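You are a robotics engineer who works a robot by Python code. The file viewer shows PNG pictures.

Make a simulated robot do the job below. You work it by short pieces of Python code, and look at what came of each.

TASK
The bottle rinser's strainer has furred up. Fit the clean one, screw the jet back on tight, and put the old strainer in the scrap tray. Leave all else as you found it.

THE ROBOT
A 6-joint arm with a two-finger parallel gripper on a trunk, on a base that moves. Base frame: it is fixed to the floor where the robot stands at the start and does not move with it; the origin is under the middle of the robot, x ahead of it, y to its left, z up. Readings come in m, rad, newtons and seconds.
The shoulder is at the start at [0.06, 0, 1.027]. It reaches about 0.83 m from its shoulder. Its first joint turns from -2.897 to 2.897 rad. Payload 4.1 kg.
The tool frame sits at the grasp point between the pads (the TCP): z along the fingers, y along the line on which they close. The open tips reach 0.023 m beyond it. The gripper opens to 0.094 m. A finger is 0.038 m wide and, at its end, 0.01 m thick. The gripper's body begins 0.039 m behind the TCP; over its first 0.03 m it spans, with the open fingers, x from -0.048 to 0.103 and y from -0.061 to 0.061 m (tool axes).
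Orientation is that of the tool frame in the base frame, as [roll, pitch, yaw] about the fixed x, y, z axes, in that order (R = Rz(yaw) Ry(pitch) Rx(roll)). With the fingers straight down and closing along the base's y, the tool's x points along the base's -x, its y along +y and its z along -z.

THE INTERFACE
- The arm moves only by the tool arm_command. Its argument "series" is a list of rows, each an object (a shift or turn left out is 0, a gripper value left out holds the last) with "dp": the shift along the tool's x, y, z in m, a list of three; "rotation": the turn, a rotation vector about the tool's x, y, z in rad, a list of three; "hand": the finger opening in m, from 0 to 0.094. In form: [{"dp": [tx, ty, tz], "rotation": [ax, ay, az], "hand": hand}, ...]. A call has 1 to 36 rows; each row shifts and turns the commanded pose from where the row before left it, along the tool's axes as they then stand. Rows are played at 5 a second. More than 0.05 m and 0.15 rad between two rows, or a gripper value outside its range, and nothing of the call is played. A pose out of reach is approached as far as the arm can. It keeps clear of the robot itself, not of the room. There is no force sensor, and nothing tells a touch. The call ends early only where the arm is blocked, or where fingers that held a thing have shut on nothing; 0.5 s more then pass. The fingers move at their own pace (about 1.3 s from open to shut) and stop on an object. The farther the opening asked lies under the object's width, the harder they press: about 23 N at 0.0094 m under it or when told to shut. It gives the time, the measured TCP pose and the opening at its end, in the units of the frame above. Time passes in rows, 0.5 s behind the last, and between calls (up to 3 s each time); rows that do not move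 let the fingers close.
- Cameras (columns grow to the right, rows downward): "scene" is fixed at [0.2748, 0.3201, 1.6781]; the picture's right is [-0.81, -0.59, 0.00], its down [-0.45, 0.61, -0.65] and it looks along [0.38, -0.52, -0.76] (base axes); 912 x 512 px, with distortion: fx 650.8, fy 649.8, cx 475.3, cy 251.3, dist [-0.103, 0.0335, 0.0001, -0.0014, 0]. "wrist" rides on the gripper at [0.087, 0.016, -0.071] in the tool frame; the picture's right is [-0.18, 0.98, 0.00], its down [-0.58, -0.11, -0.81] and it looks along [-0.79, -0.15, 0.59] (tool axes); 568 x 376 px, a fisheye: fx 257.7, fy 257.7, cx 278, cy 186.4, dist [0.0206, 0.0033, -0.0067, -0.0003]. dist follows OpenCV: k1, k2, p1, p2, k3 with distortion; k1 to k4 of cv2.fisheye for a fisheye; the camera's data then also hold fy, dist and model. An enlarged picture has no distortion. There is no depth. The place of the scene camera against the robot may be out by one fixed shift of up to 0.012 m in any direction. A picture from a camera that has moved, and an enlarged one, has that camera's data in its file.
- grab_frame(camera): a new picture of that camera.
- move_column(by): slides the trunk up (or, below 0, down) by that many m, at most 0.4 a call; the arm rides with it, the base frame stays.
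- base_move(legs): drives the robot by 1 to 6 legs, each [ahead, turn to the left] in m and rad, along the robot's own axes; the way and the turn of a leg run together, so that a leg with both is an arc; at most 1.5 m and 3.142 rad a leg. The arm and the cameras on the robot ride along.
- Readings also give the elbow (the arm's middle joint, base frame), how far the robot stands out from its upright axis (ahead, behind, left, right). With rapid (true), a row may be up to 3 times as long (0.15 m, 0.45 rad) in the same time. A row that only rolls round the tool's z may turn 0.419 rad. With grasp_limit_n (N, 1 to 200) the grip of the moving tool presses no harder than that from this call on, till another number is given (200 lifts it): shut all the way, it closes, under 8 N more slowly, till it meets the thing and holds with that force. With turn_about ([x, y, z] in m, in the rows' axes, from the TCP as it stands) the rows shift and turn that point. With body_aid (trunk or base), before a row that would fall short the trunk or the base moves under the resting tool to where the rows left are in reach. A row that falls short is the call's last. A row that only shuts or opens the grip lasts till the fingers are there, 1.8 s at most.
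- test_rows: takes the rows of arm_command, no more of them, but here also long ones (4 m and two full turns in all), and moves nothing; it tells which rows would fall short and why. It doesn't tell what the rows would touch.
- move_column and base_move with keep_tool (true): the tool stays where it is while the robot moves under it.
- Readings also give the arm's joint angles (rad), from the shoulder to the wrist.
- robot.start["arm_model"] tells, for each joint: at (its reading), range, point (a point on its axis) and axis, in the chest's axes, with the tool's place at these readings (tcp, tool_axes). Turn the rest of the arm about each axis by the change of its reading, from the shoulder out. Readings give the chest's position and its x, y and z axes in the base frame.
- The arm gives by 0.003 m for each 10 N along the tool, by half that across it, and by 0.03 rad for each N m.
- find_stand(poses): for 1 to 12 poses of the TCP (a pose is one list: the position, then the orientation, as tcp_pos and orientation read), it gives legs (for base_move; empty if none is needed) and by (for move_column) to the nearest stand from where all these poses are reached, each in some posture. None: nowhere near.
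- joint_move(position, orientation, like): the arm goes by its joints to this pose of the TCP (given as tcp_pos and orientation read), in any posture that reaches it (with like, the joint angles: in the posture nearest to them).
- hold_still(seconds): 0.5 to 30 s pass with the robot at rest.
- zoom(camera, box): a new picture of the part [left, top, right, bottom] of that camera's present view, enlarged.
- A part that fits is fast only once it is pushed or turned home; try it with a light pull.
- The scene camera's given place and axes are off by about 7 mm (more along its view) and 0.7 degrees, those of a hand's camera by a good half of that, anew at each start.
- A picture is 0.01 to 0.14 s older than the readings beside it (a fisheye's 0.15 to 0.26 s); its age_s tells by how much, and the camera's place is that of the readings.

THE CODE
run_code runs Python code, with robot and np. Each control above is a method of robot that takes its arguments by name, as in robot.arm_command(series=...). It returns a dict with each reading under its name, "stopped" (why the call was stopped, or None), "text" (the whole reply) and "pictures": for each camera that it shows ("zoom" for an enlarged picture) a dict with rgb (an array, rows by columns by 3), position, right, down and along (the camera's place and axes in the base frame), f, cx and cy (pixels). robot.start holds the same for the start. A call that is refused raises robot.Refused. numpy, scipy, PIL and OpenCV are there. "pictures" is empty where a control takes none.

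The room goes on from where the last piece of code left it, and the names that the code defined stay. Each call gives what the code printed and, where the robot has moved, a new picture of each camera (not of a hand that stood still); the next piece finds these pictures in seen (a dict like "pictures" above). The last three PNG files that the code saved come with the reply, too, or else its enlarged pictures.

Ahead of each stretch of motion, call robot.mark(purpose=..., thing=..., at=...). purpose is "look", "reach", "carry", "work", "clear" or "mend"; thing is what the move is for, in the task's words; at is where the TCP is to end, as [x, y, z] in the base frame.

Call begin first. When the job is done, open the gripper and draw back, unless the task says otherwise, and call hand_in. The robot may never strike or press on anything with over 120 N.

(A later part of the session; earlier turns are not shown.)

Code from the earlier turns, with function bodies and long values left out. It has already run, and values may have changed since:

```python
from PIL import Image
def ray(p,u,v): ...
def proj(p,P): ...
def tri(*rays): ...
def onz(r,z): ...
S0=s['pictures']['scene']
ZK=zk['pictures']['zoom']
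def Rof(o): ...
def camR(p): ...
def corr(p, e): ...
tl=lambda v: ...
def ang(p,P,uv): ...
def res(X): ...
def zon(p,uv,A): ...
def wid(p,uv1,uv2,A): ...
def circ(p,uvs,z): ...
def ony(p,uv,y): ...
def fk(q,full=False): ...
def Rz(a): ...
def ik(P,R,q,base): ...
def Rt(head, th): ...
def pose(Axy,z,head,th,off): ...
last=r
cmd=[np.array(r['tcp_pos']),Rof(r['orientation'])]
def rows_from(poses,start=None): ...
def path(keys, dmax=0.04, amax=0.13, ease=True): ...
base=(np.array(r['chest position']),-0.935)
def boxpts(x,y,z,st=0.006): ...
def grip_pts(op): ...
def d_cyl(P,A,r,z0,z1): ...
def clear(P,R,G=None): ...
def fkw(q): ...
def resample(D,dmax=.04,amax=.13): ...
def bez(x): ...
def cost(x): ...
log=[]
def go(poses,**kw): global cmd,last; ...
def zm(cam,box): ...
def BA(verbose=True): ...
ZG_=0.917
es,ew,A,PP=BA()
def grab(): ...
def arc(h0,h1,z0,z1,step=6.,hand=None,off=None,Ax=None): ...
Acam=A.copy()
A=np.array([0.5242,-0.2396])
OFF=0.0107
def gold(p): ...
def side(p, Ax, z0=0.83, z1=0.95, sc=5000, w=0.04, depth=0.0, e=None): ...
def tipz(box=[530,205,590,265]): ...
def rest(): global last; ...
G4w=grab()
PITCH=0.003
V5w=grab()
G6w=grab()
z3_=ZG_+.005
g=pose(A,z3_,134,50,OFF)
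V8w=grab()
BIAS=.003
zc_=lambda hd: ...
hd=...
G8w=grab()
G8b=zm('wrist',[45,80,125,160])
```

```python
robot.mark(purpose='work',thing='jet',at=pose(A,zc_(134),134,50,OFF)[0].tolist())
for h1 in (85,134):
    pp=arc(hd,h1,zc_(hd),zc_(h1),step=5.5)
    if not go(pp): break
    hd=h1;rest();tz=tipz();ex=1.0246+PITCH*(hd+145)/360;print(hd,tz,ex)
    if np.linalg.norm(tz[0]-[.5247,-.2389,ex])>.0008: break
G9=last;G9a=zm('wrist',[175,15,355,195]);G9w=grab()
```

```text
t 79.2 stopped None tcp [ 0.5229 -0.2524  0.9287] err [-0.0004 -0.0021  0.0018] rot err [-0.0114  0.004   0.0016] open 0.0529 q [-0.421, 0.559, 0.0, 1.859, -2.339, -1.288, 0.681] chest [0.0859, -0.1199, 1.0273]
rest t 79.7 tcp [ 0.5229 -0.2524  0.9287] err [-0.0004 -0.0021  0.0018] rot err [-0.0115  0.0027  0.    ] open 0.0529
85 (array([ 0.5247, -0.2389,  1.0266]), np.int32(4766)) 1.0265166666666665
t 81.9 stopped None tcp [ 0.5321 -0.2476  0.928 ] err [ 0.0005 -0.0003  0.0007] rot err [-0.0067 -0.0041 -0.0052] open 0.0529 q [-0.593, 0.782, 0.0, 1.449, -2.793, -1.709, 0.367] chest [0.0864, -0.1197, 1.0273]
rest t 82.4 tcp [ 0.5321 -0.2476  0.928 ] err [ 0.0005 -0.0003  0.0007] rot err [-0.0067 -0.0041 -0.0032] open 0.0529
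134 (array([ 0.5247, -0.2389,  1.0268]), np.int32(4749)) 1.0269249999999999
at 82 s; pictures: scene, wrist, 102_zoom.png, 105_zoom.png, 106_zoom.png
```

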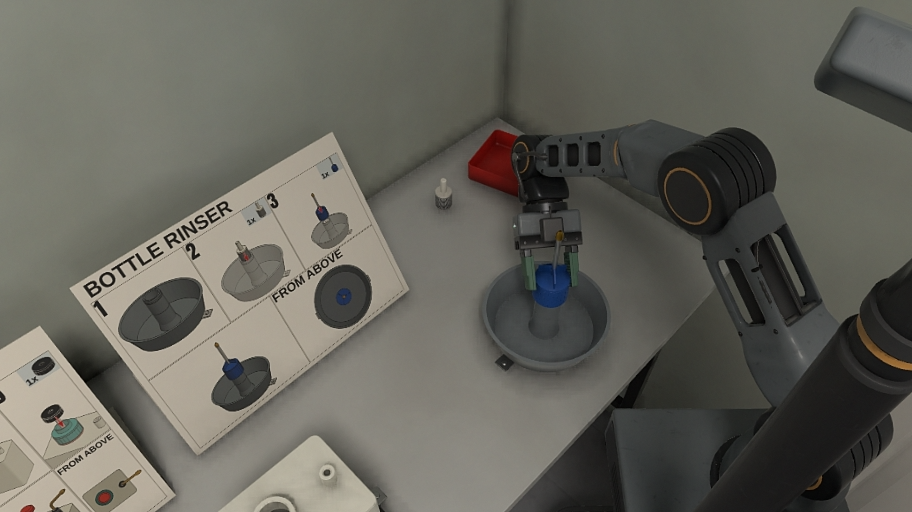

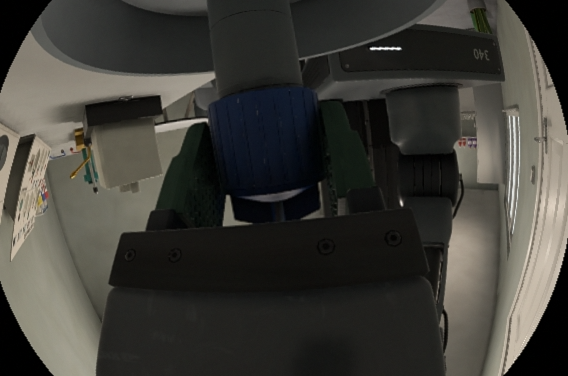

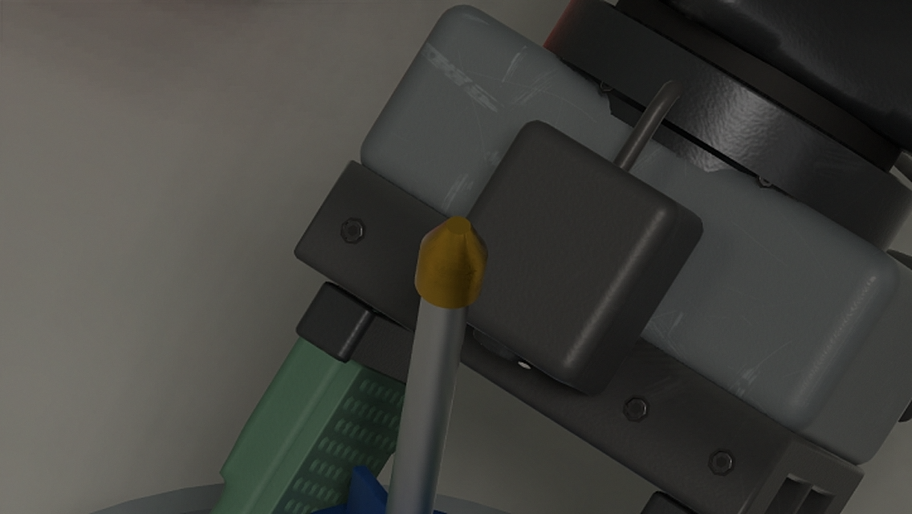

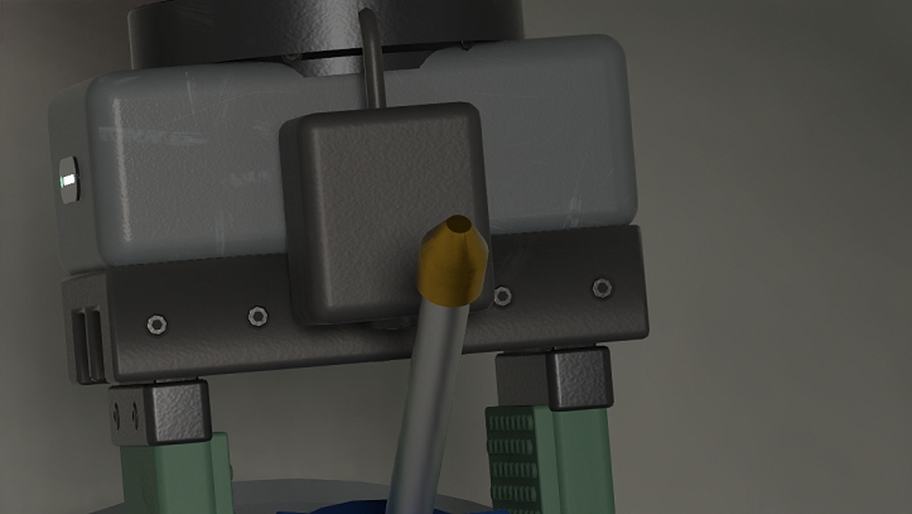

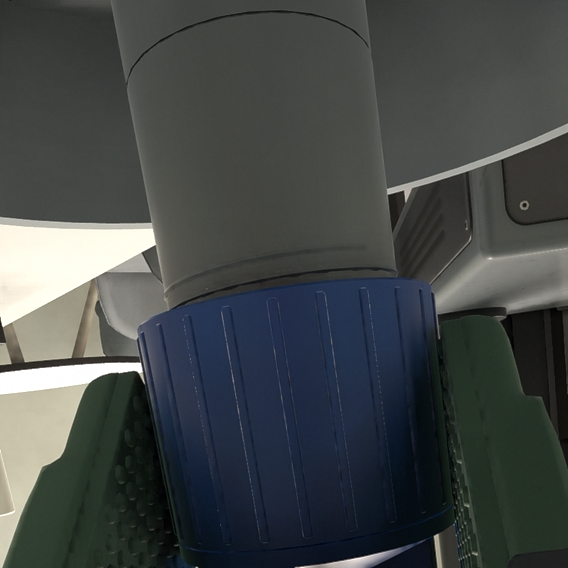

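```python
for l in log:
    P,R=fkw(np.array(l['joint angles']));T=np.array(l['tcp_pos']);Rm=Rof(l['orientation'])
    hdm=np.degrees(np.arctan2(Rm[1,2],Rm[0,2]))
    ax=T[:2]+.0107*np.array([np.cos(np.radians(hdm)),np.sin(np.radians(hdm))])
    print(l['t'],round(hdm,1),l['opening'],'tcp',T,'fk-tcp',P-T,'axis',ax,'chest',np.array(l['chest position'])-base[0],l['chest axes'][2])
print(log[-1]['text'])
```

```text
16.2 -79.9 0.0944 tcp [ 0.5058 -0.1571  0.9502] fk-tcp [0.001  0.0004 0.0001] axis [ 0.5077 -0.1676] chest [0.0008 0.0009 0.0001] [0.0001, 0.0001, 1.0]
18.6 -145.2 0.0944 tcp [ 0.5345 -0.2331  0.9173] fk-tcp [-0.0001 -0.0004 -0.0004] axis [ 0.5257 -0.2392] chest [0.0009 0.0009 0.0001] [0.0002, 0.0001, 1.0]
20.6 -145.2 0.0528 tcp [ 0.5325 -0.2323  0.9165] fk-tcp [-0.0007  0.0007 -0.    ] axis [ 0.5237 -0.2384] chest [0.001  0.0009 0.0001] [0.0003, 0.0001, 1.0]
24.1 -55.0 0.0528 tcp [ 0.517  -0.2295  0.9179] fk-tcp [ 0.0006 -0.0001 -0.0001] axis [ 0.5231 -0.2383] chest [0.0007 0.0012 0.    ] [-0.0001, 0.0004, 1.0]
31.2 122.3 0.0528 tcp [ 0.5296 -0.2476  0.9182] fk-tcp [-0.0001  0.0003  0.0011] axis [ 0.5239 -0.2386] chest [0.001  0.001  0.0001] [0.0003, 0.0002, 1.0]
31.5 122.1 0.0528 tcp [ 0.5296 -0.2476  0.9182] fk-tcp [-0.0009  0.0007  0.0013] axis [ 0.5239 -0.2385] chest [0.0015 0.0002 0.0007] [0.0008, -0.0001, 1.0]
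33.9 122.1 0.0717 tcp [ 0.5297 -0.2487  0.9204] fk-tcp [ 0.0004  0.0011 -0.0005] axis [ 0.524  -0.2396] chest [-0.0005  0.0002 -0.0009] [0.0001, 0.0, 1.0]
41.3 -144.7 0.0717 tcp [ 0.5339 -0.2322  0.9209] fk-tcp [ 0.0003 -0.0003  0.0001] axis [ 0.5252 -0.2384] chest [-0.0006  0.0003 -0.0009] [0.0, 0.0001, 1.0]
43.2 -144.8 0.0528 tcp [ 0.5334 -0.2313  0.9212] fk-tcp [ 0.0005 -0.0002 -0.0003] axis [ 0.5247 -0.2375] chest [-0.0007  0.0006 -0.0009] [-0.0001, 0.0004, 1.0]
47.3 -40.1 0.0528 tcp [ 0.5138 -0.2306  0.9221] fk-tcp [ 0.0002  0.0009 -0.0005] axis [ 0.522  -0.2375] chest [-0.0005  0.0005 -0.001 ] [0.0001, 0.0003, 1.0]
51.5 45.0 0.0529 tcp [ 0.5148 -0.2467  0.9223] fk-tcp [ 0.0002  0.0003 -0.0006] axis [ 0.5224 -0.2391] chest [-0.0006  0.0001 -0.0008] [0.0, -0.0001, 1.0]
56.0 134.0 0.0529 tcp [ 0.5315 -0.2471  0.9228] fk-tcp [-0.0001  0.0002  0.0001] axis [ 0.5241 -0.2394] chest [-0.0001  0.0001 -0.001 ] [0.0005, -0.0001, 1.0]
56.8 134.0 0.0529 tcp [ 0.5315 -0.2471  0.9229] fk-tcp [-0.0002  0.0002  0.0006] axis [ 0.5241 -0.2394] chest [ 0.      0.0004 -0.0001] [0.0009, -0.0003, 1.0]
58.2 133.5 0.0718 tcp [ 0.5332 -0.246   0.9244] fk-tcp [0.0002 0.0003 0.0013] axis [ 0.5258 -0.2382] chest [-0.0006  0.     -0.0002] [0.0001, 0.0001, 1.0]
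65.9 -145.0 0.0718 tcp [ 0.5336 -0.2324  0.9264] fk-tcp [ 0.0016  0.001  -0.0005] axis [ 0.5248 -0.2385] chest [-0.0005  0.     -0.0003] [0.0002, 0.0001, 1.0]
67.9 -145.1 0.0529 tcp [ 0.5349 -0.2316  0.9276] fk-tcp [-0.0001  0.0014 -0.0018] axis [ 0.5261 -0.2377] chest [-0.0008  0.0003 -0.0003] [-0.0001, 0.0004, 1.0]
72.5 -40.2 0.0529 tcp [ 0.514  -0.2298  0.9258] fk-tcp [0.     0.0002 0.0009] axis [ 0.5222 -0.2367] chest [-0.0011  0.0004 -0.0004] [-0.0004, 0.0005, 1.0]
76.5 40.1 0.0529 tcp [ 0.5132 -0.2473  0.9274] fk-tcp [0.0007 0.0017 0.0006] axis [ 0.5214 -0.2404] chest [-0.001  -0.0005 -0.0003] [-0.0003, -0.0005, 1.0]
79.2 85.2 0.0529 tcp [ 0.5229 -0.2524  0.9287] fk-tcp [-0.0002  0.0018 -0.0006] axis [ 0.5238 -0.2417] chest [-0.0009 -0.0032  0.001 ] [0.0001, -0.0007, 1.0]
81.9 133.8 0.0529 tcp [ 0.5321 -0.2476  0.928 ] fk-tcp [0.0002 0.0003 0.0012] axis [ 0.5247 -0.2399] chest [-0.0004 -0.003   0.001 ] [0.0007, -0.0005, 1.0]
t: 81.9
tcp_pos: [0.5321, -0.2476, 0.928]
orientation: [3.139, 0.865, -0.81]
opening: 0.0529
joint angles: [-0.593, 0.782, 0.0, 1.449, -2.793, -1.709, 0.367]
elbow: [0.3549, -0.247, 1.2249]
joints allow a turn about the tool's z of: [2.618, -3.316]
trunk travel left (down, up): [-0.457, 0.133]
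robot x, y, heading: [0.0868, -0.114, -0.935]
stands out: [0.565, 0.262, 0.352, 0.268]
chest position: [0.0864, -0.1197, 1.0273]
chest axes: [[0.5935, -0.8048, -0.0008], [0.8048, 0.5935, -0.0003], [0.0007, -0.0005, 1.0]]
at 82 s; pictures: none, as the robot has not moved
```

```python
z4_=.928
robot.mark(purpose='reach',thing='jet',at=pose(A,z4_,-145,50,OFF)[0].tolist())
g=pose(A,zc_(134)-.003,134,50,OFF)
go([(*g,None),(*g,0.072)])
def meas():
    P,R=fkw(np.array(last['joint angles']));return (np.array(last['tcp_pos'])+P-[.0002,.0005,0])/2,Rof(last['orientation'])
def rebase():
    global cmd
    P,R=meas();print('rebase by',P-cmd[0]);cmd=[P,cmd[1]]
rest();rebase()
A=np.array([0.5240,-0.2388])
ok=go(arc(134,-145,z4_,z4_,step=8.))
V10=rest();V10w=grab();V10a=zm('wrist',[175,15,355,195]);print(last['chest axes'])
```

```text
t 83.4 stopped None tcp [ 0.5333 -0.2463  0.929 ] err [0.0017 0.001  0.0047] rot err [-0.      0.0005 -0.0027] open 0.0719 q [-0.595, 0.787, 0.0, 1.445, -2.787, -1.716, 0.368] chest [0.086, -0.1176, 1.0265]
rest t 83.9 tcp [ 0.5333 -0.2467  0.929 ] err [0.0017 0.0006 0.0047] rot err [ 0.0007  0.0012 -0.0047] open 0.0719
rebase by [0.0012 0.0009 0.0047]
t 91.6 stopped None tcp [ 0.5339 -0.233   0.9287] err [ 0.0011 -0.0003  0.0007] rot err [-0.0015 -0.0031 -0.0053] open 0.0719 q [-0.956, 0.75, 0.0, 1.511, 2.702, -1.651, -0.44] chest [0.086, -0.1177, 1.0265]
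rest t 92.1 tcp [ 0.5338 -0.2329  0.9288] err [ 0.001  -0.0002  0.0008] rot err [-0.0015 -0.0031 -0.0033] open 0.0719
[[0.5935, -0.8048, 0.0], [0.8048, 0.5935, -0.0002], [0.0001, 0.0001, 1.0]]
at 92 s; pictures: scene, wrist, 114_zoom.png
```

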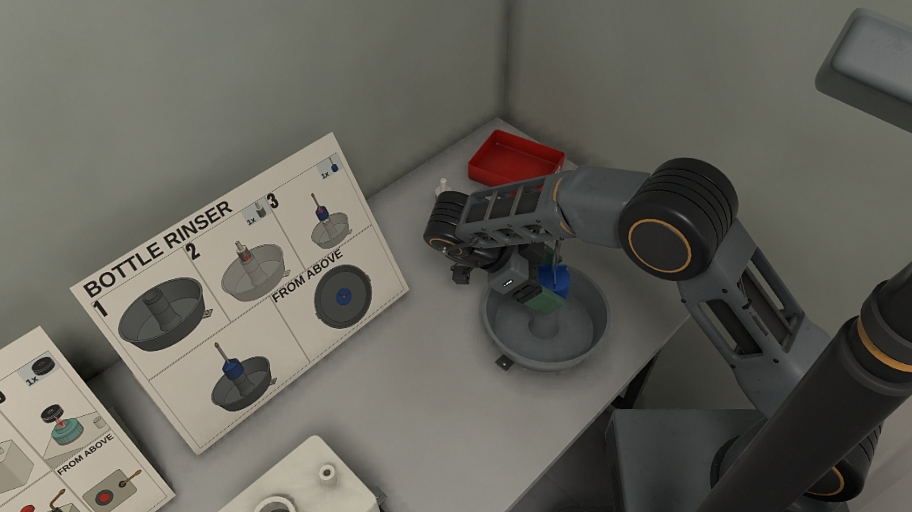

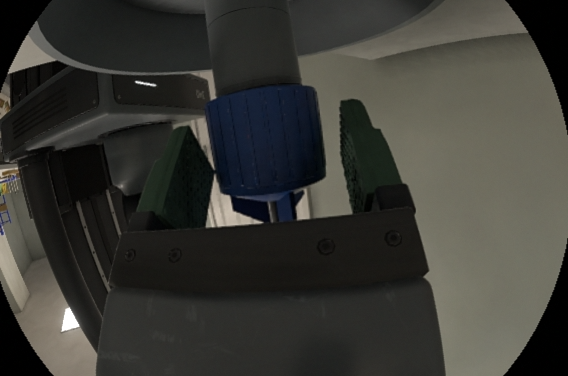

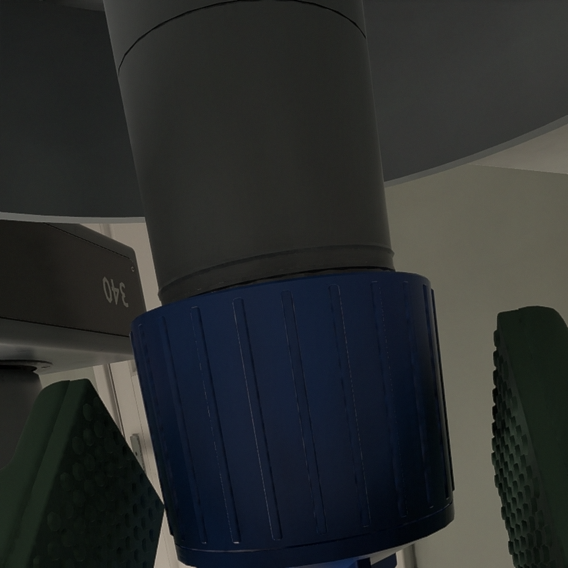

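```python
robot.mark(purpose='work',thing='jet',at=pose(A,z4_+.004,40,50,OFF)[0].tolist())
go([(*cmd,0.0)])
BIAS=.0025
zc_=lambda hd:z4_+PITCH*(hd+145)/360+(BIAS if hd>-145 else 0)
hd=-145
for h1 in (-45,40,134):
    pp=arc(hd,h1,zc_(hd),zc_(h1),step=5.5)
    if not go(pp): break
    hd=h1;rest();tz=tipz();ex=1.0269+PITCH*(hd+145)/360;print(hd,tz,ex,last['chest axes'][2])
    if np.linalg.norm(tz[0]-[.5247,-.2389,ex])>.0008: break
G11=last;G11a=zm('wrist',[175,15,355,195]);G11w=grab()
```

```text
t 93.4 stopped None tcp [ 0.5338 -0.2326  0.9287] err [0.001  0.0001 0.0007] rot err [-0.0004 -0.0023 -0.0049] open 0.0532 q [-0.956, 0.75, 0.0, 1.511, 2.702, -1.651, -0.44] chest [0.086, -0.1177, 1.0265]
t 97.8 stopped None tcp [ 0.516  -0.2288  0.9305] err [-0.0004  0.0024 -0.0008] rot err [ 0.0038  0.0014 -0.0052] open 0.0532 q [-1.04, 0.227, 0.0, 2.414, 1.386, -0.649, -0.663] chest [0.0861, -0.1178, 1.0264]
rest t 98.3 tcp [ 0.5159 -0.2288  0.9305] err [-0.0005  0.0024 -0.0008] rot err [ 0.0038  0.0014 -0.0052] open 0.0532
-45 (array([ 0.5247, -0.2389,  1.0279]), np.int32(4770)) 1.0277333333333332 [0.0002, 0.0001, 1.0]
t 102.0 stopped None tcp [ 0.5142 -0.2463  0.9295] err [-0.0016 -0.0006 -0.0025] rot err [-0.0057  0.0105 -0.0048] open 0.0532 q [-0.412, 0.298, 0.0, 2.293, -1.733, -0.808, 0.75] chest [0.0862, -0.1181, 1.0265]
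rest t 102.5 tcp [ 0.5142 -0.2463  0.9295] err [-0.0016 -0.0006 -0.0025] rot err [-0.0045  0.0101 -0.004 ] open 0.0532
40 (array([ 0.5247, -0.2389,  1.0284]), np.int32(4820)) 1.0284416666666667 [0.0003, -0.0004, 1.0]
t 106.6 stopped None tcp [ 0.5325 -0.246   0.9351] err [0.0011 0.0005 0.0023] rot err [-0.0059 -0.0006 -0.0019] open 0.0532 q [-0.595, 0.775, 0.0, 1.443, -2.789, -1.726, 0.374] chest [0.0867, -0.1168, 1.0263]
rest t 107.1 tcp [ 0.5324 -0.2461  0.935 ] err [0.001  0.0004 0.0022] rot err [-0.005  -0.0016 -0.0034] open 0.0532
134 (array([ 0.5257, -0.2384,  1.0332]), np.int32(4824)) 1.0292249999999998 [0.0001, 0.0, 1.0]
at 107 s; pictures: scene, wrist, 122_zoom.png, 125_zoom.png, 126_zoom.png
```

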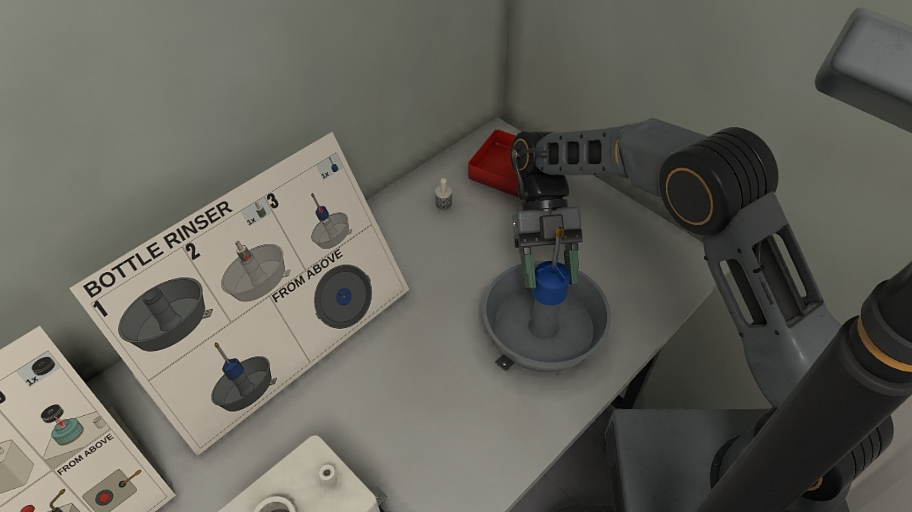

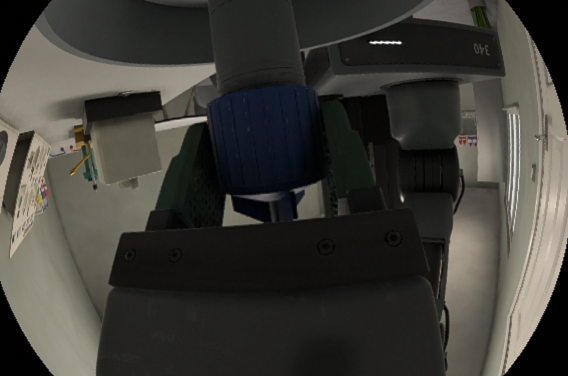

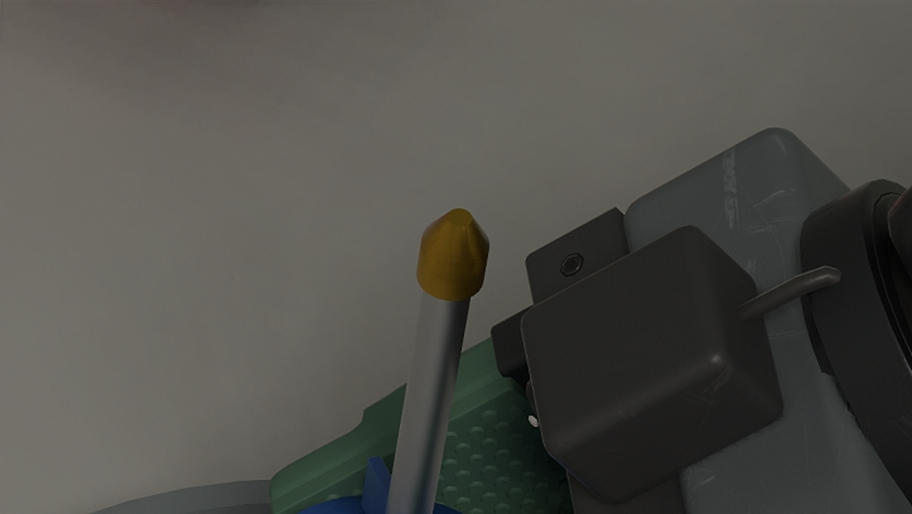

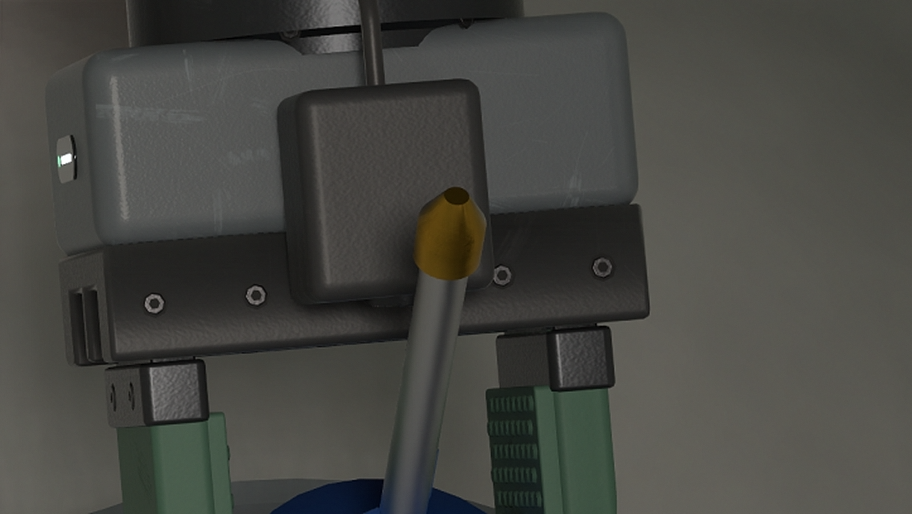

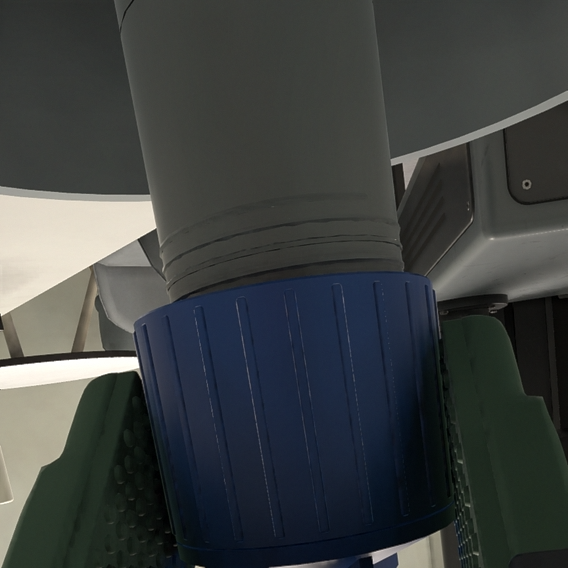

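```python
rebase()
P0=cmd[0].copy()
J=np.array([0.421,-0.41])
robot.mark(purpose='carry',thing='jet',at=pose(J,.838,15,50,OFF)[0].tolist())
go([(P0+[0,0,dz],cmd[1]) for dz in (.004,.012,.024,.036,.042)])
L1=rest();L1w=grab();L1a=zm('wrist',[175,0,355,150]);L1s=zm('scene',[500,215,610,335])
Image.fromarray(np.hstack([side(p,Acam,z0=.87,z1=.99,depth=0,w=.045) for p in (G11w,L1w)])).save('a.png')
```

```text
rebase by [0.0011 0.0003 0.0021]
t 108.6 stopped None tcp [ 0.532  -0.2458  0.9775] err [-0.0005  0.0004  0.0005] rot err [-0.0029 -0.0023 -0.0057] open 0.0532 q [-0.595, 0.703, 0.0, 1.429, -2.78, -1.805, 0.403] chest [0.0865, -0.1169, 1.0263]
rest t 109.1 tcp [ 0.5321 -0.2456  0.9776] err [-0.0004  0.0006  0.0006] rot err [-0.0029 -0.0023 -0.0057] open 0.0532
at 109 s; pictures: scene, wrist, a.png
```

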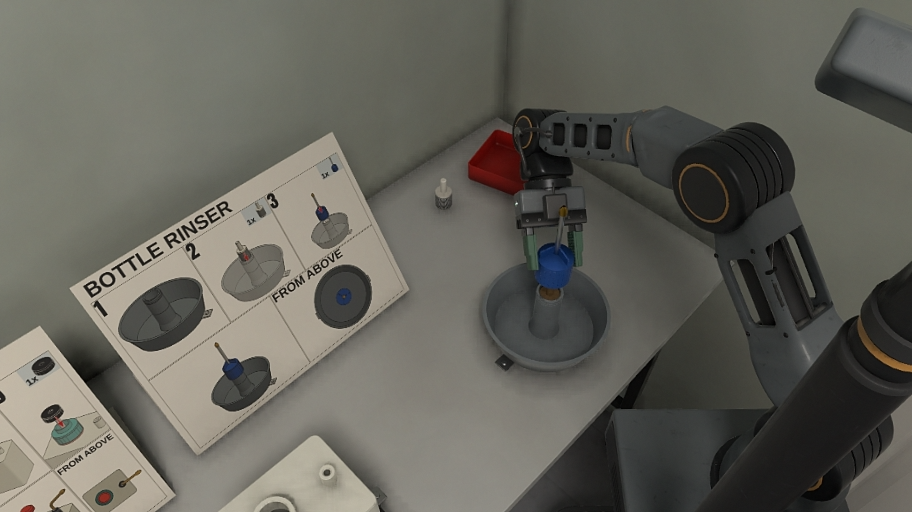

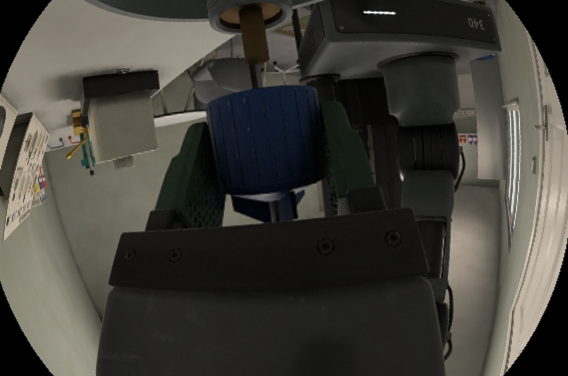

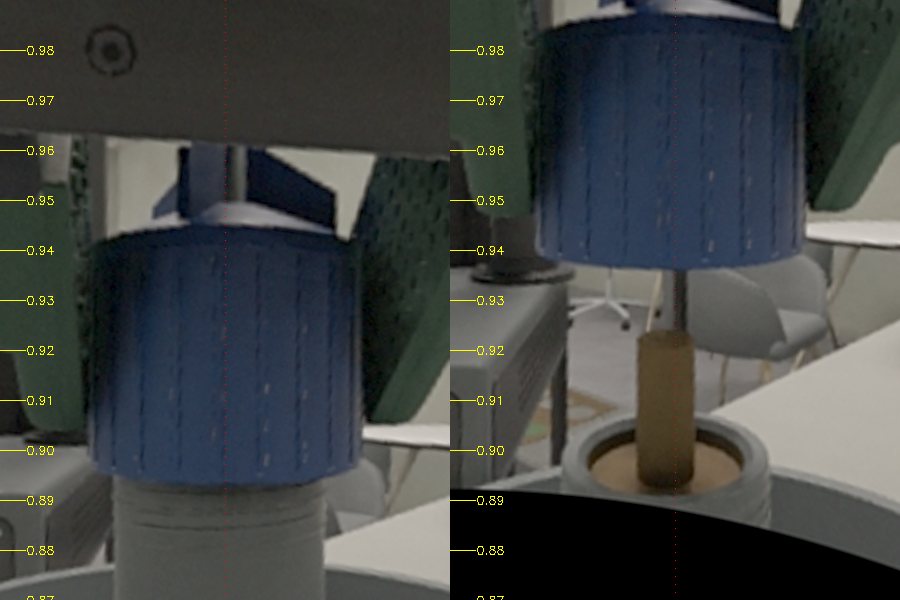

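```python
Image.fromarray((255*(L1a['rgb']/255.)**.6).astype(np.uint8)).save('a.png');Image.fromarray(L1s['rgb']).save('b.png')
```

```text
at 109 s; pictures: a.png, b.png
```

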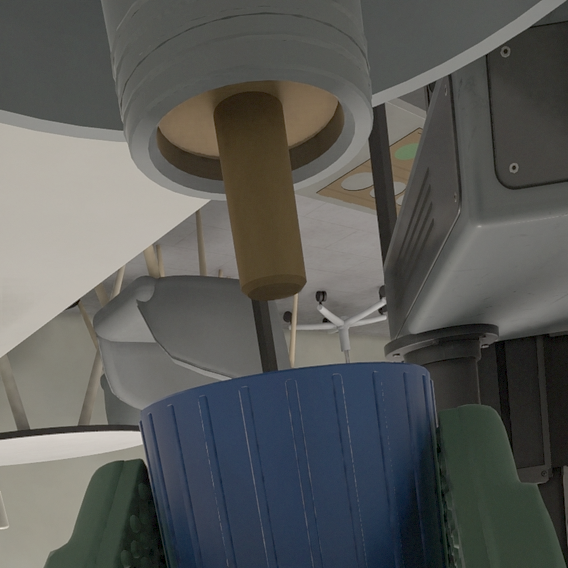

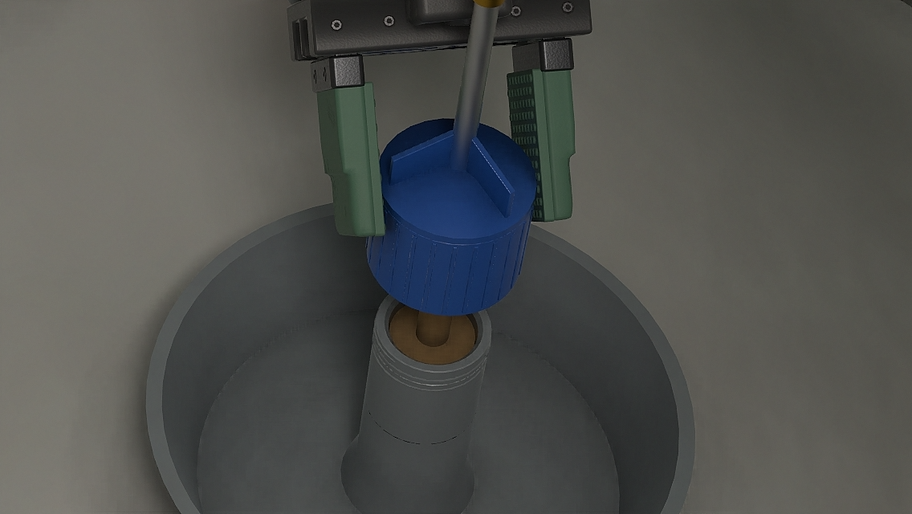

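```python
def key_now(th,off):
    P,R=cmd;hd=np.degrees(np.arctan2(R[1,2],R[0,2]));a=np.radians(hd)
    return [P[0]+off*np.cos(a),P[1]+off*np.sin(a),P[2],hd,th,off]
def show(pp):
    q=np.array(last['joint angles'])
    for ps in pp:
        P,R=ps[:2];q,e,m=ik(P,R,q,base);w=P-.177*R[:,2];c=P+R@[.095,.016,-.078]
        print(P.round(3),'wrist',w.round(3),'cam',c.round(3),q.round(2),round(e,4),round(m,2))
    print(robot.test_rows(series=rows_from(pp))['text'])
p5=path([key_now(50,OFF),[.485,-.31,.972,70,50,OFF],[.43,-.395,.915,22,50,OFF],[*J,.87,15,50,OFF],[*J,.845,15,50,OFF]],dmax=.03,amax=.12)
show(p5)
```

```text
[ 0.531 -0.249  0.977] wrist [ 0.619 -0.352  1.091] cam [ 0.597 -0.351  0.954] [-0.57  0.7   0.    1.45 -2.75 -1.79  0.43] 0.0 0.11
[ 0.527 -0.256  0.977] wrist [ 0.603 -0.368  1.091] cam [ 0.581 -0.365  0.954] [-0.53  0.67  0.    1.5  -2.7  -1.74  0.48] 0.0 0.16
[ 0.523 -0.263  0.977] wrist [ 0.584 -0.383  1.09 ] cam [ 0.563 -0.378  0.954] [-0.49  0.64  0.    1.55 -2.65 -1.69  0.53] 0.0 0.21
[ 0.518 -0.27   0.976] wrist [ 0.565 -0.397  1.09 ] cam [ 0.545 -0.389  0.954] [-0.45  0.61  0.    1.6  -2.6  -1.64  0.57] 0.0 0.26
[ 0.512 -0.278  0.976] wrist [ 0.544 -0.41   1.09 ] cam [ 0.525 -0.399  0.953] [-0.41  0.57  0.    1.66 -2.55 -1.59  0.61] 0.0 0.31
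[ 0.507 -0.286  0.975] wrist [ 0.522 -0.421  1.089] cam [ 0.505 -0.408  0.953] [-0.37  0.54  0.    1.72 -2.51 -1.54  0.64] 0.0 0.36
[ 0.501 -0.294  0.975] wrist [ 0.5   -0.43   1.088] cam [ 0.484 -0.415  0.952] [-0.32  0.51  0.    1.78 -2.46 -1.48  0.67] 0.0 0.4
[ 0.494 -0.303  0.974] wrist [ 0.478 -0.438  1.088] cam [ 0.464 -0.421  0.951] [-0.28  0.47  0.    1.84 -2.41 -1.43  0.7 ] 0.0 0.45
[ 0.488 -0.312  0.973] wrist [ 0.455 -0.444  1.087] cam [ 0.443 -0.425  0.95 ] [-0.24  0.44  0.    1.89 -2.36 -1.37  0.72] 0.0 0.5
[ 0.481 -0.321  0.972] wrist [ 0.433 -0.448  1.086] cam [ 0.424 -0.428  0.949] [-0.2   0.41  0.    1.95 -2.31 -1.31  0.74] 0.0 0.55
[ 0.473 -0.33   0.97 ] wrist [ 0.411 -0.451  1.084] cam [ 0.404 -0.43   0.947] [-0.16  0.38  0.    2.01 -2.26 -1.26  0.76] 0.0 0.56
[ 0.465 -0.341  0.966] wrist [ 0.389 -0.453  1.079] cam [ 0.384 -0.432  0.943] [-0.11  0.35  0.    2.06 -2.21 -1.2   0.77] 0.0 0.5
[ 0.457 -0.352  0.96 ] wrist [ 0.368 -0.454  1.074] cam [ 0.366 -0.432  0.937] [-0.07  0.33  0.    2.12 -2.16 -1.14  0.77] 0.0 0.45
[ 0.448 -0.363  0.953] wrist [ 0.347 -0.454  1.066] cam [ 0.348 -0.432  0.93 ] [-0.03  0.32  0.    2.17 -2.09 -1.08  0.76] 0.0 0.4
[ 0.438 -0.375  0.943] wrist [ 0.328 -0.453  1.057] cam [ 0.331 -0.432  0.92 ] [ 0.02  0.32  0.    2.21 -2.02 -1.02  0.74] 0.0 0.35
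[ 0.429 -0.387  0.931] wrist [ 0.31  -0.452  1.045] cam [ 0.316 -0.431  0.908] [ 0.06  0.32  0.    2.26 -1.93 -0.96  0.7 ] 0.0 0.31
[ 0.42  -0.399  0.915] wrist [ 0.294 -0.45   1.029] cam [ 0.302 -0.429  0.892] [ 0.09  0.35  0.    2.3  -1.83 -0.9   0.65] 0.0 0.27
[ 0.413 -0.41   0.889] wrist [ 0.283 -0.448  1.003] cam [ 0.292 -0.429  0.866] [ 0.12  0.41  0.    2.32 -1.7  -0.85  0.54] 0.0 0.25
[ 0.411 -0.413  0.86 ] wrist [ 0.28  -0.448  0.974] cam [ 0.29  -0.429  0.837] [ 0.13  0.51  0.    2.31 -1.61 -0.84  0.42] 0.0 0.25
[ 0.411 -0.413  0.845] wrist [ 0.28  -0.448  0.959] cam [ 0.29  -0.429  0.822] [ 0.13  0.56  0.    2.31 -1.57 -0.84  0.37] 0.0 0.26
every row is in reach
at 109 s; pictures: scene, wrist
```

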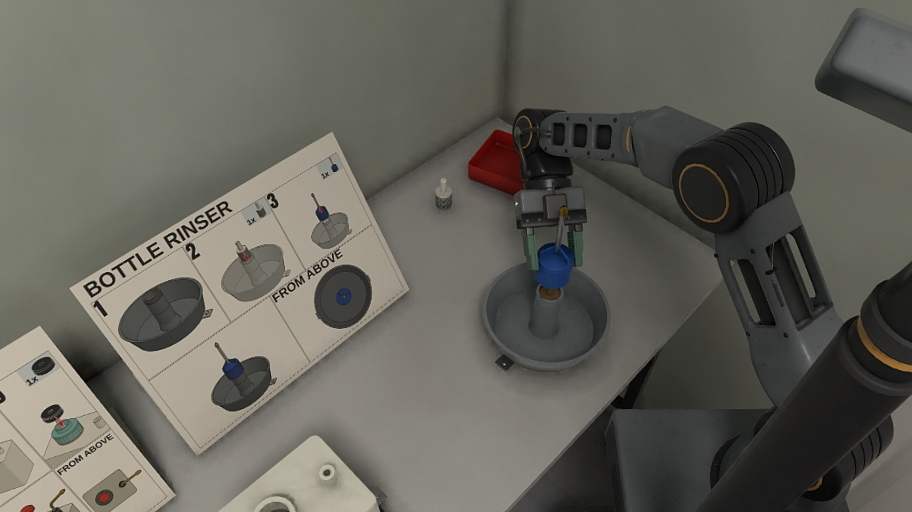

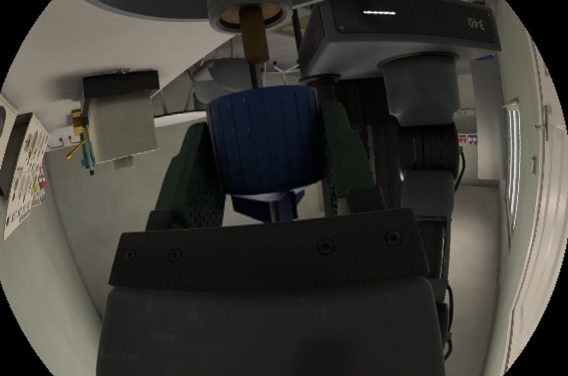

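```python
robot.mark(purpose='carry',thing='jet',at=pose(J,.838,15,50,OFF)[0].tolist())
p5=p5[:-1]+[pose(J,.849,15,50,OFF),p5[-1]]
go(p5);L2=rest();L2w=grab();L2a=zm('wrist',[175,20,355,170]);L2s=zm('scene',[590,200,740,330])
print(proj(corr(L2a,ew),[[*J,.8],[*J,.8075]]))
```

```text
t 113.5 stopped None tcp [ 0.4088 -0.4131  0.8453] err [-0.0019 -0.0003  0.0003] rot err [-0.     -0.0014 -0.0047] open 0.0532 q [0.129, 0.555, 0.0, 2.309, -1.564, -0.84, 0.365] chest [0.0865, -0.1169, 1.0263]
rest t 114.0 tcp [ 0.4088 -0.4129  0.8457] err [-0.0019 -0.0001  0.0007] rot err [-0.     -0.0014 -0.0027] open 0.0532
[[263.8295 285.269 ]
 [270.755  330.0006]]
at 114 s; pictures: scene, wrist, 140_zoom.png, 141_zoom.png
```

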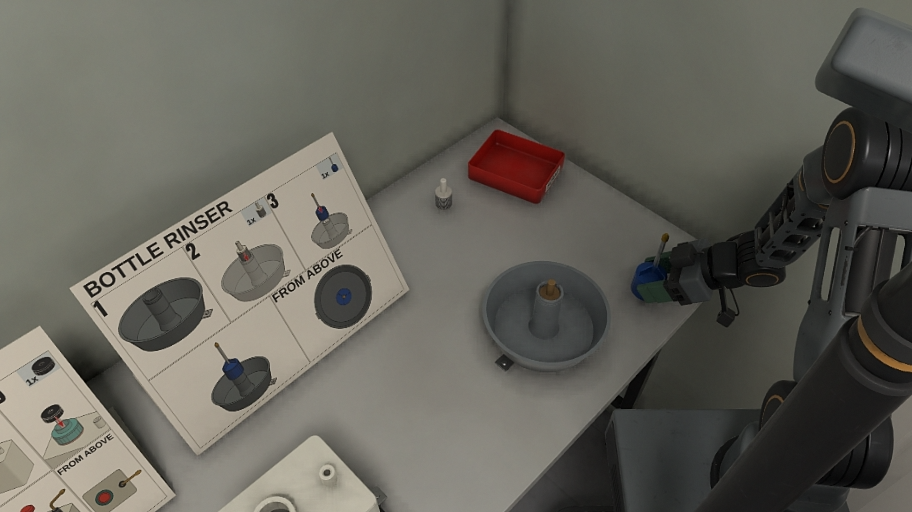

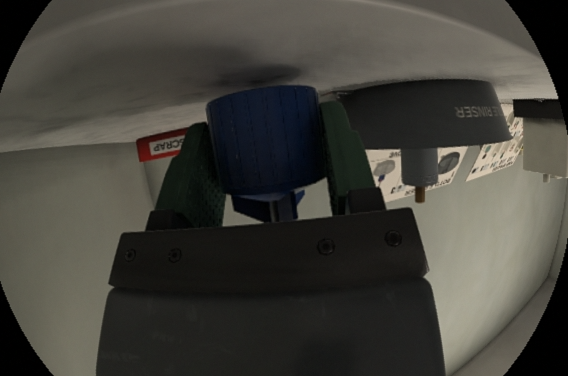

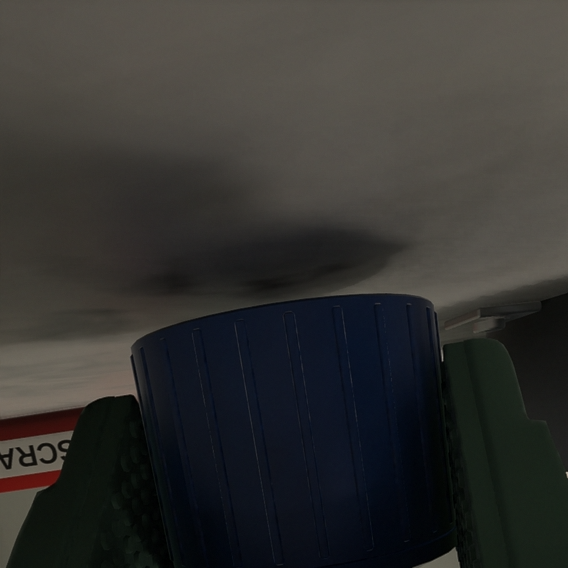

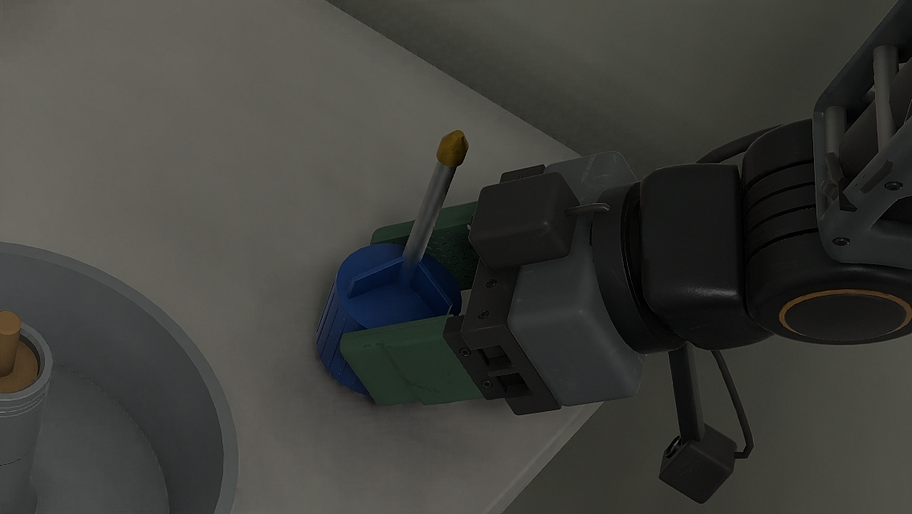

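```python
def tipJ():
    p=zm('scene',[635,215,695,275]);c,st=gold(p);return zon(corr(p,es),c,J),st[4]
L2b=zm('wrist',[380,135,460,215]);L2c=zm('scene',[515,260,585,330])
t0=tipJ()
go([pose(J,.840,15,50,OFF),pose(J,.8365,15,50,OFF)]);L3=rest();print(t0,tipJ(),last['chest axes'][2]);L3a=zm('wrist',[175,20,355,170])
```

```text
t 114.8 stopped None tcp [ 0.4099 -0.4131  0.8375] err [-0.0008 -0.0003  0.001 ] rot err [-0.     -0.0014 -0.0027] open 0.0532 q [0.127, 0.583, 0.0, 2.302, -1.545, -0.84, 0.337] chest [0.0864, -0.1169, 1.0263]
rest t 115.3 tcp [ 0.41   -0.4131  0.8373] err [-0.0007 -0.0003  0.0008] rot err [ 0.0013 -0.001  -0.001 ] open 0.0532
(array([ 0.4213, -0.4099,  0.9415]), np.int32(3836)) (array([ 0.4216, -0.4099,  0.9331]), np.int32(3780)) [0.0001, 0.0, 1.0]
at 115 s; pictures: scene, wrist, 145_zoom.png, 148_zoom.png, 149_zoom.png
```

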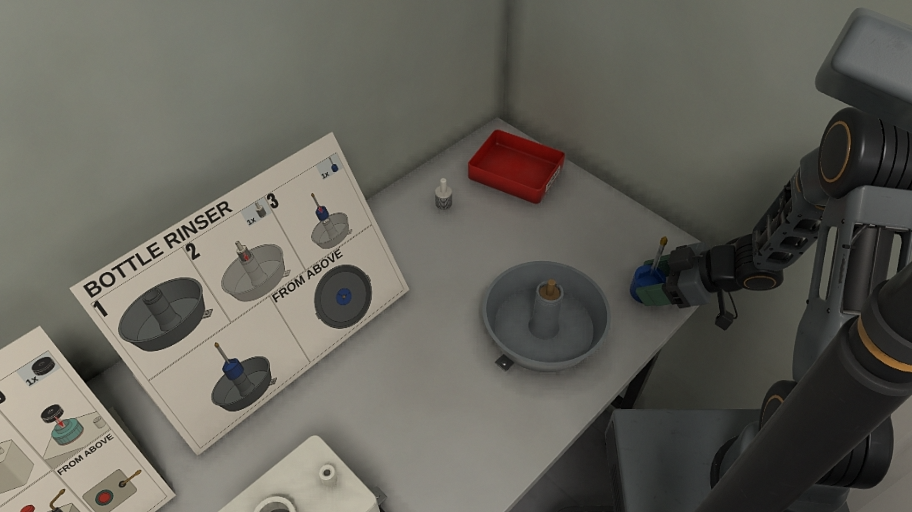

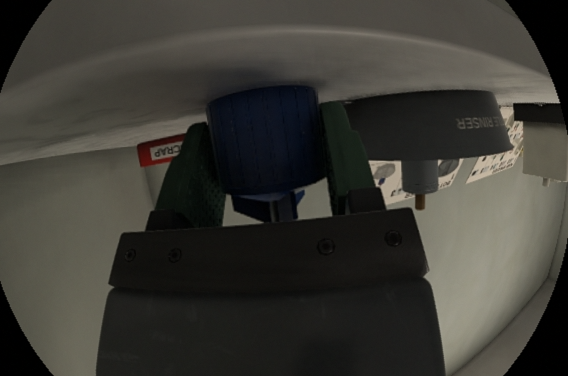

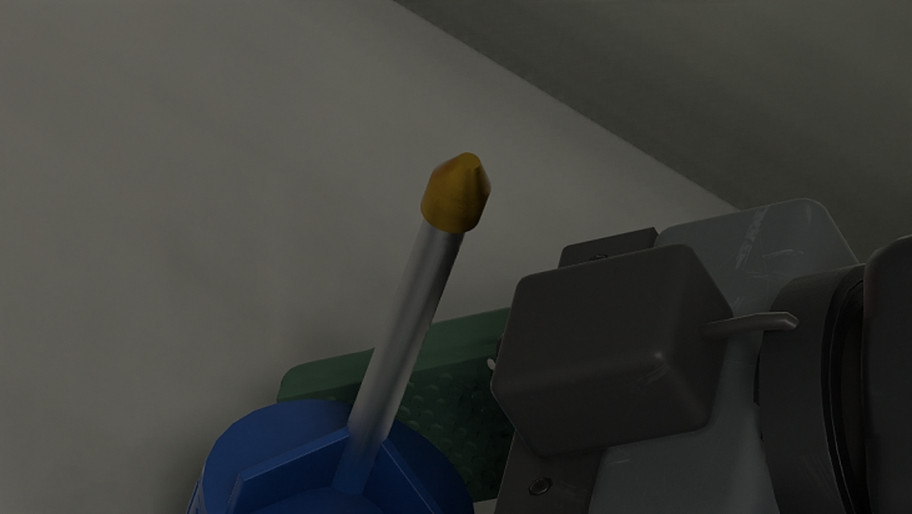

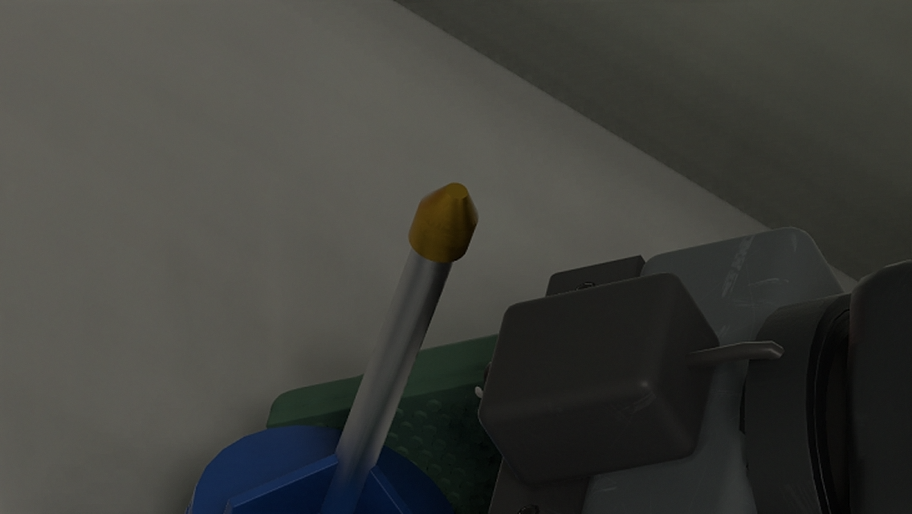

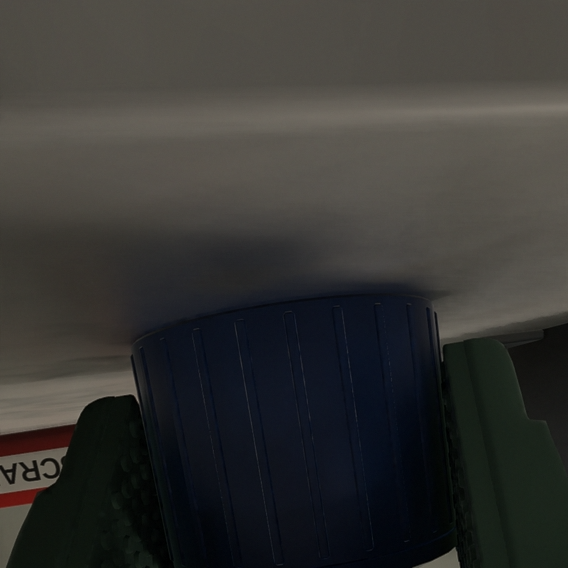

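```python
S0c=corr(S0,es)
e1=PP['corner'];e2=onz(ray(corr(ZK,es),18,513),.80);dirE=(e2-e1)[:2];dirE/=np.linalg.norm(dirE);nE=np.array([dirE[1],-dirE[0]]);print(e1,e2,nE)
p=corr(L3a,ew);print(p['position'])
for uv in [(20,122),(284,113),(550,104)]:
    o,d=ray(p,*uv);t=((e1-o)[:2]@nE)/(d[:2]@nE);print(o+t*d)
print('cap bottom',zon(p,(132,347),J),zon(p,(434,308),J))
```

```text
[ 0.3188 -0.5717  0.799 ] [0.4069 0.081  0.8   ] [ 0.991  -0.1339]
[ 0.2963 -0.4196  0.8155]
[ 0.3382 -0.4278  0.798 ]
[ 0.3401 -0.4134  0.798 ]
[ 0.3425 -0.3957  0.798 ]
cap bottom [ 0.4183 -0.4335  0.7995] [ 0.4122 -0.3825  0.8005]
at 115 s; pictures: none, as the robot has not moved
```

```python
go([pose(J,.834,15,50,OFF)]);L4=rest();print(tipJ(),last['chest axes'][2])
Image.fromarray(L2c['rgb']).save('a.png');Image.fromarray(G8b['rgb']).save('b.png');Image.fromarray(L2b['rgb']).save('c.png')
```

```text
t 115.6 stopped None tcp [ 0.41   -0.4131  0.8372] err [-0.0007 -0.0003  0.0032] rot err [-0.     -0.0014 -0.0027] open 0.0532 q [0.127, 0.586, 0.0, 2.3, -1.545, -0.84, 0.335] chest [0.0861, -0.1169, 1.0274]
rest t 116.1 tcp [ 0.41   -0.4131  0.8372] err [-0.0007 -0.0003  0.0032] rot err [ 0.0013 -0.001  -0.003 ] open 0.0532
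(array([ 0.4217, -0.4098,  0.9329]), np.int32(3780)) [-0.0002, 0.0003, 1.0]
at 116 s; pictures: scene, wrist, a.png, b.png, c.png
```

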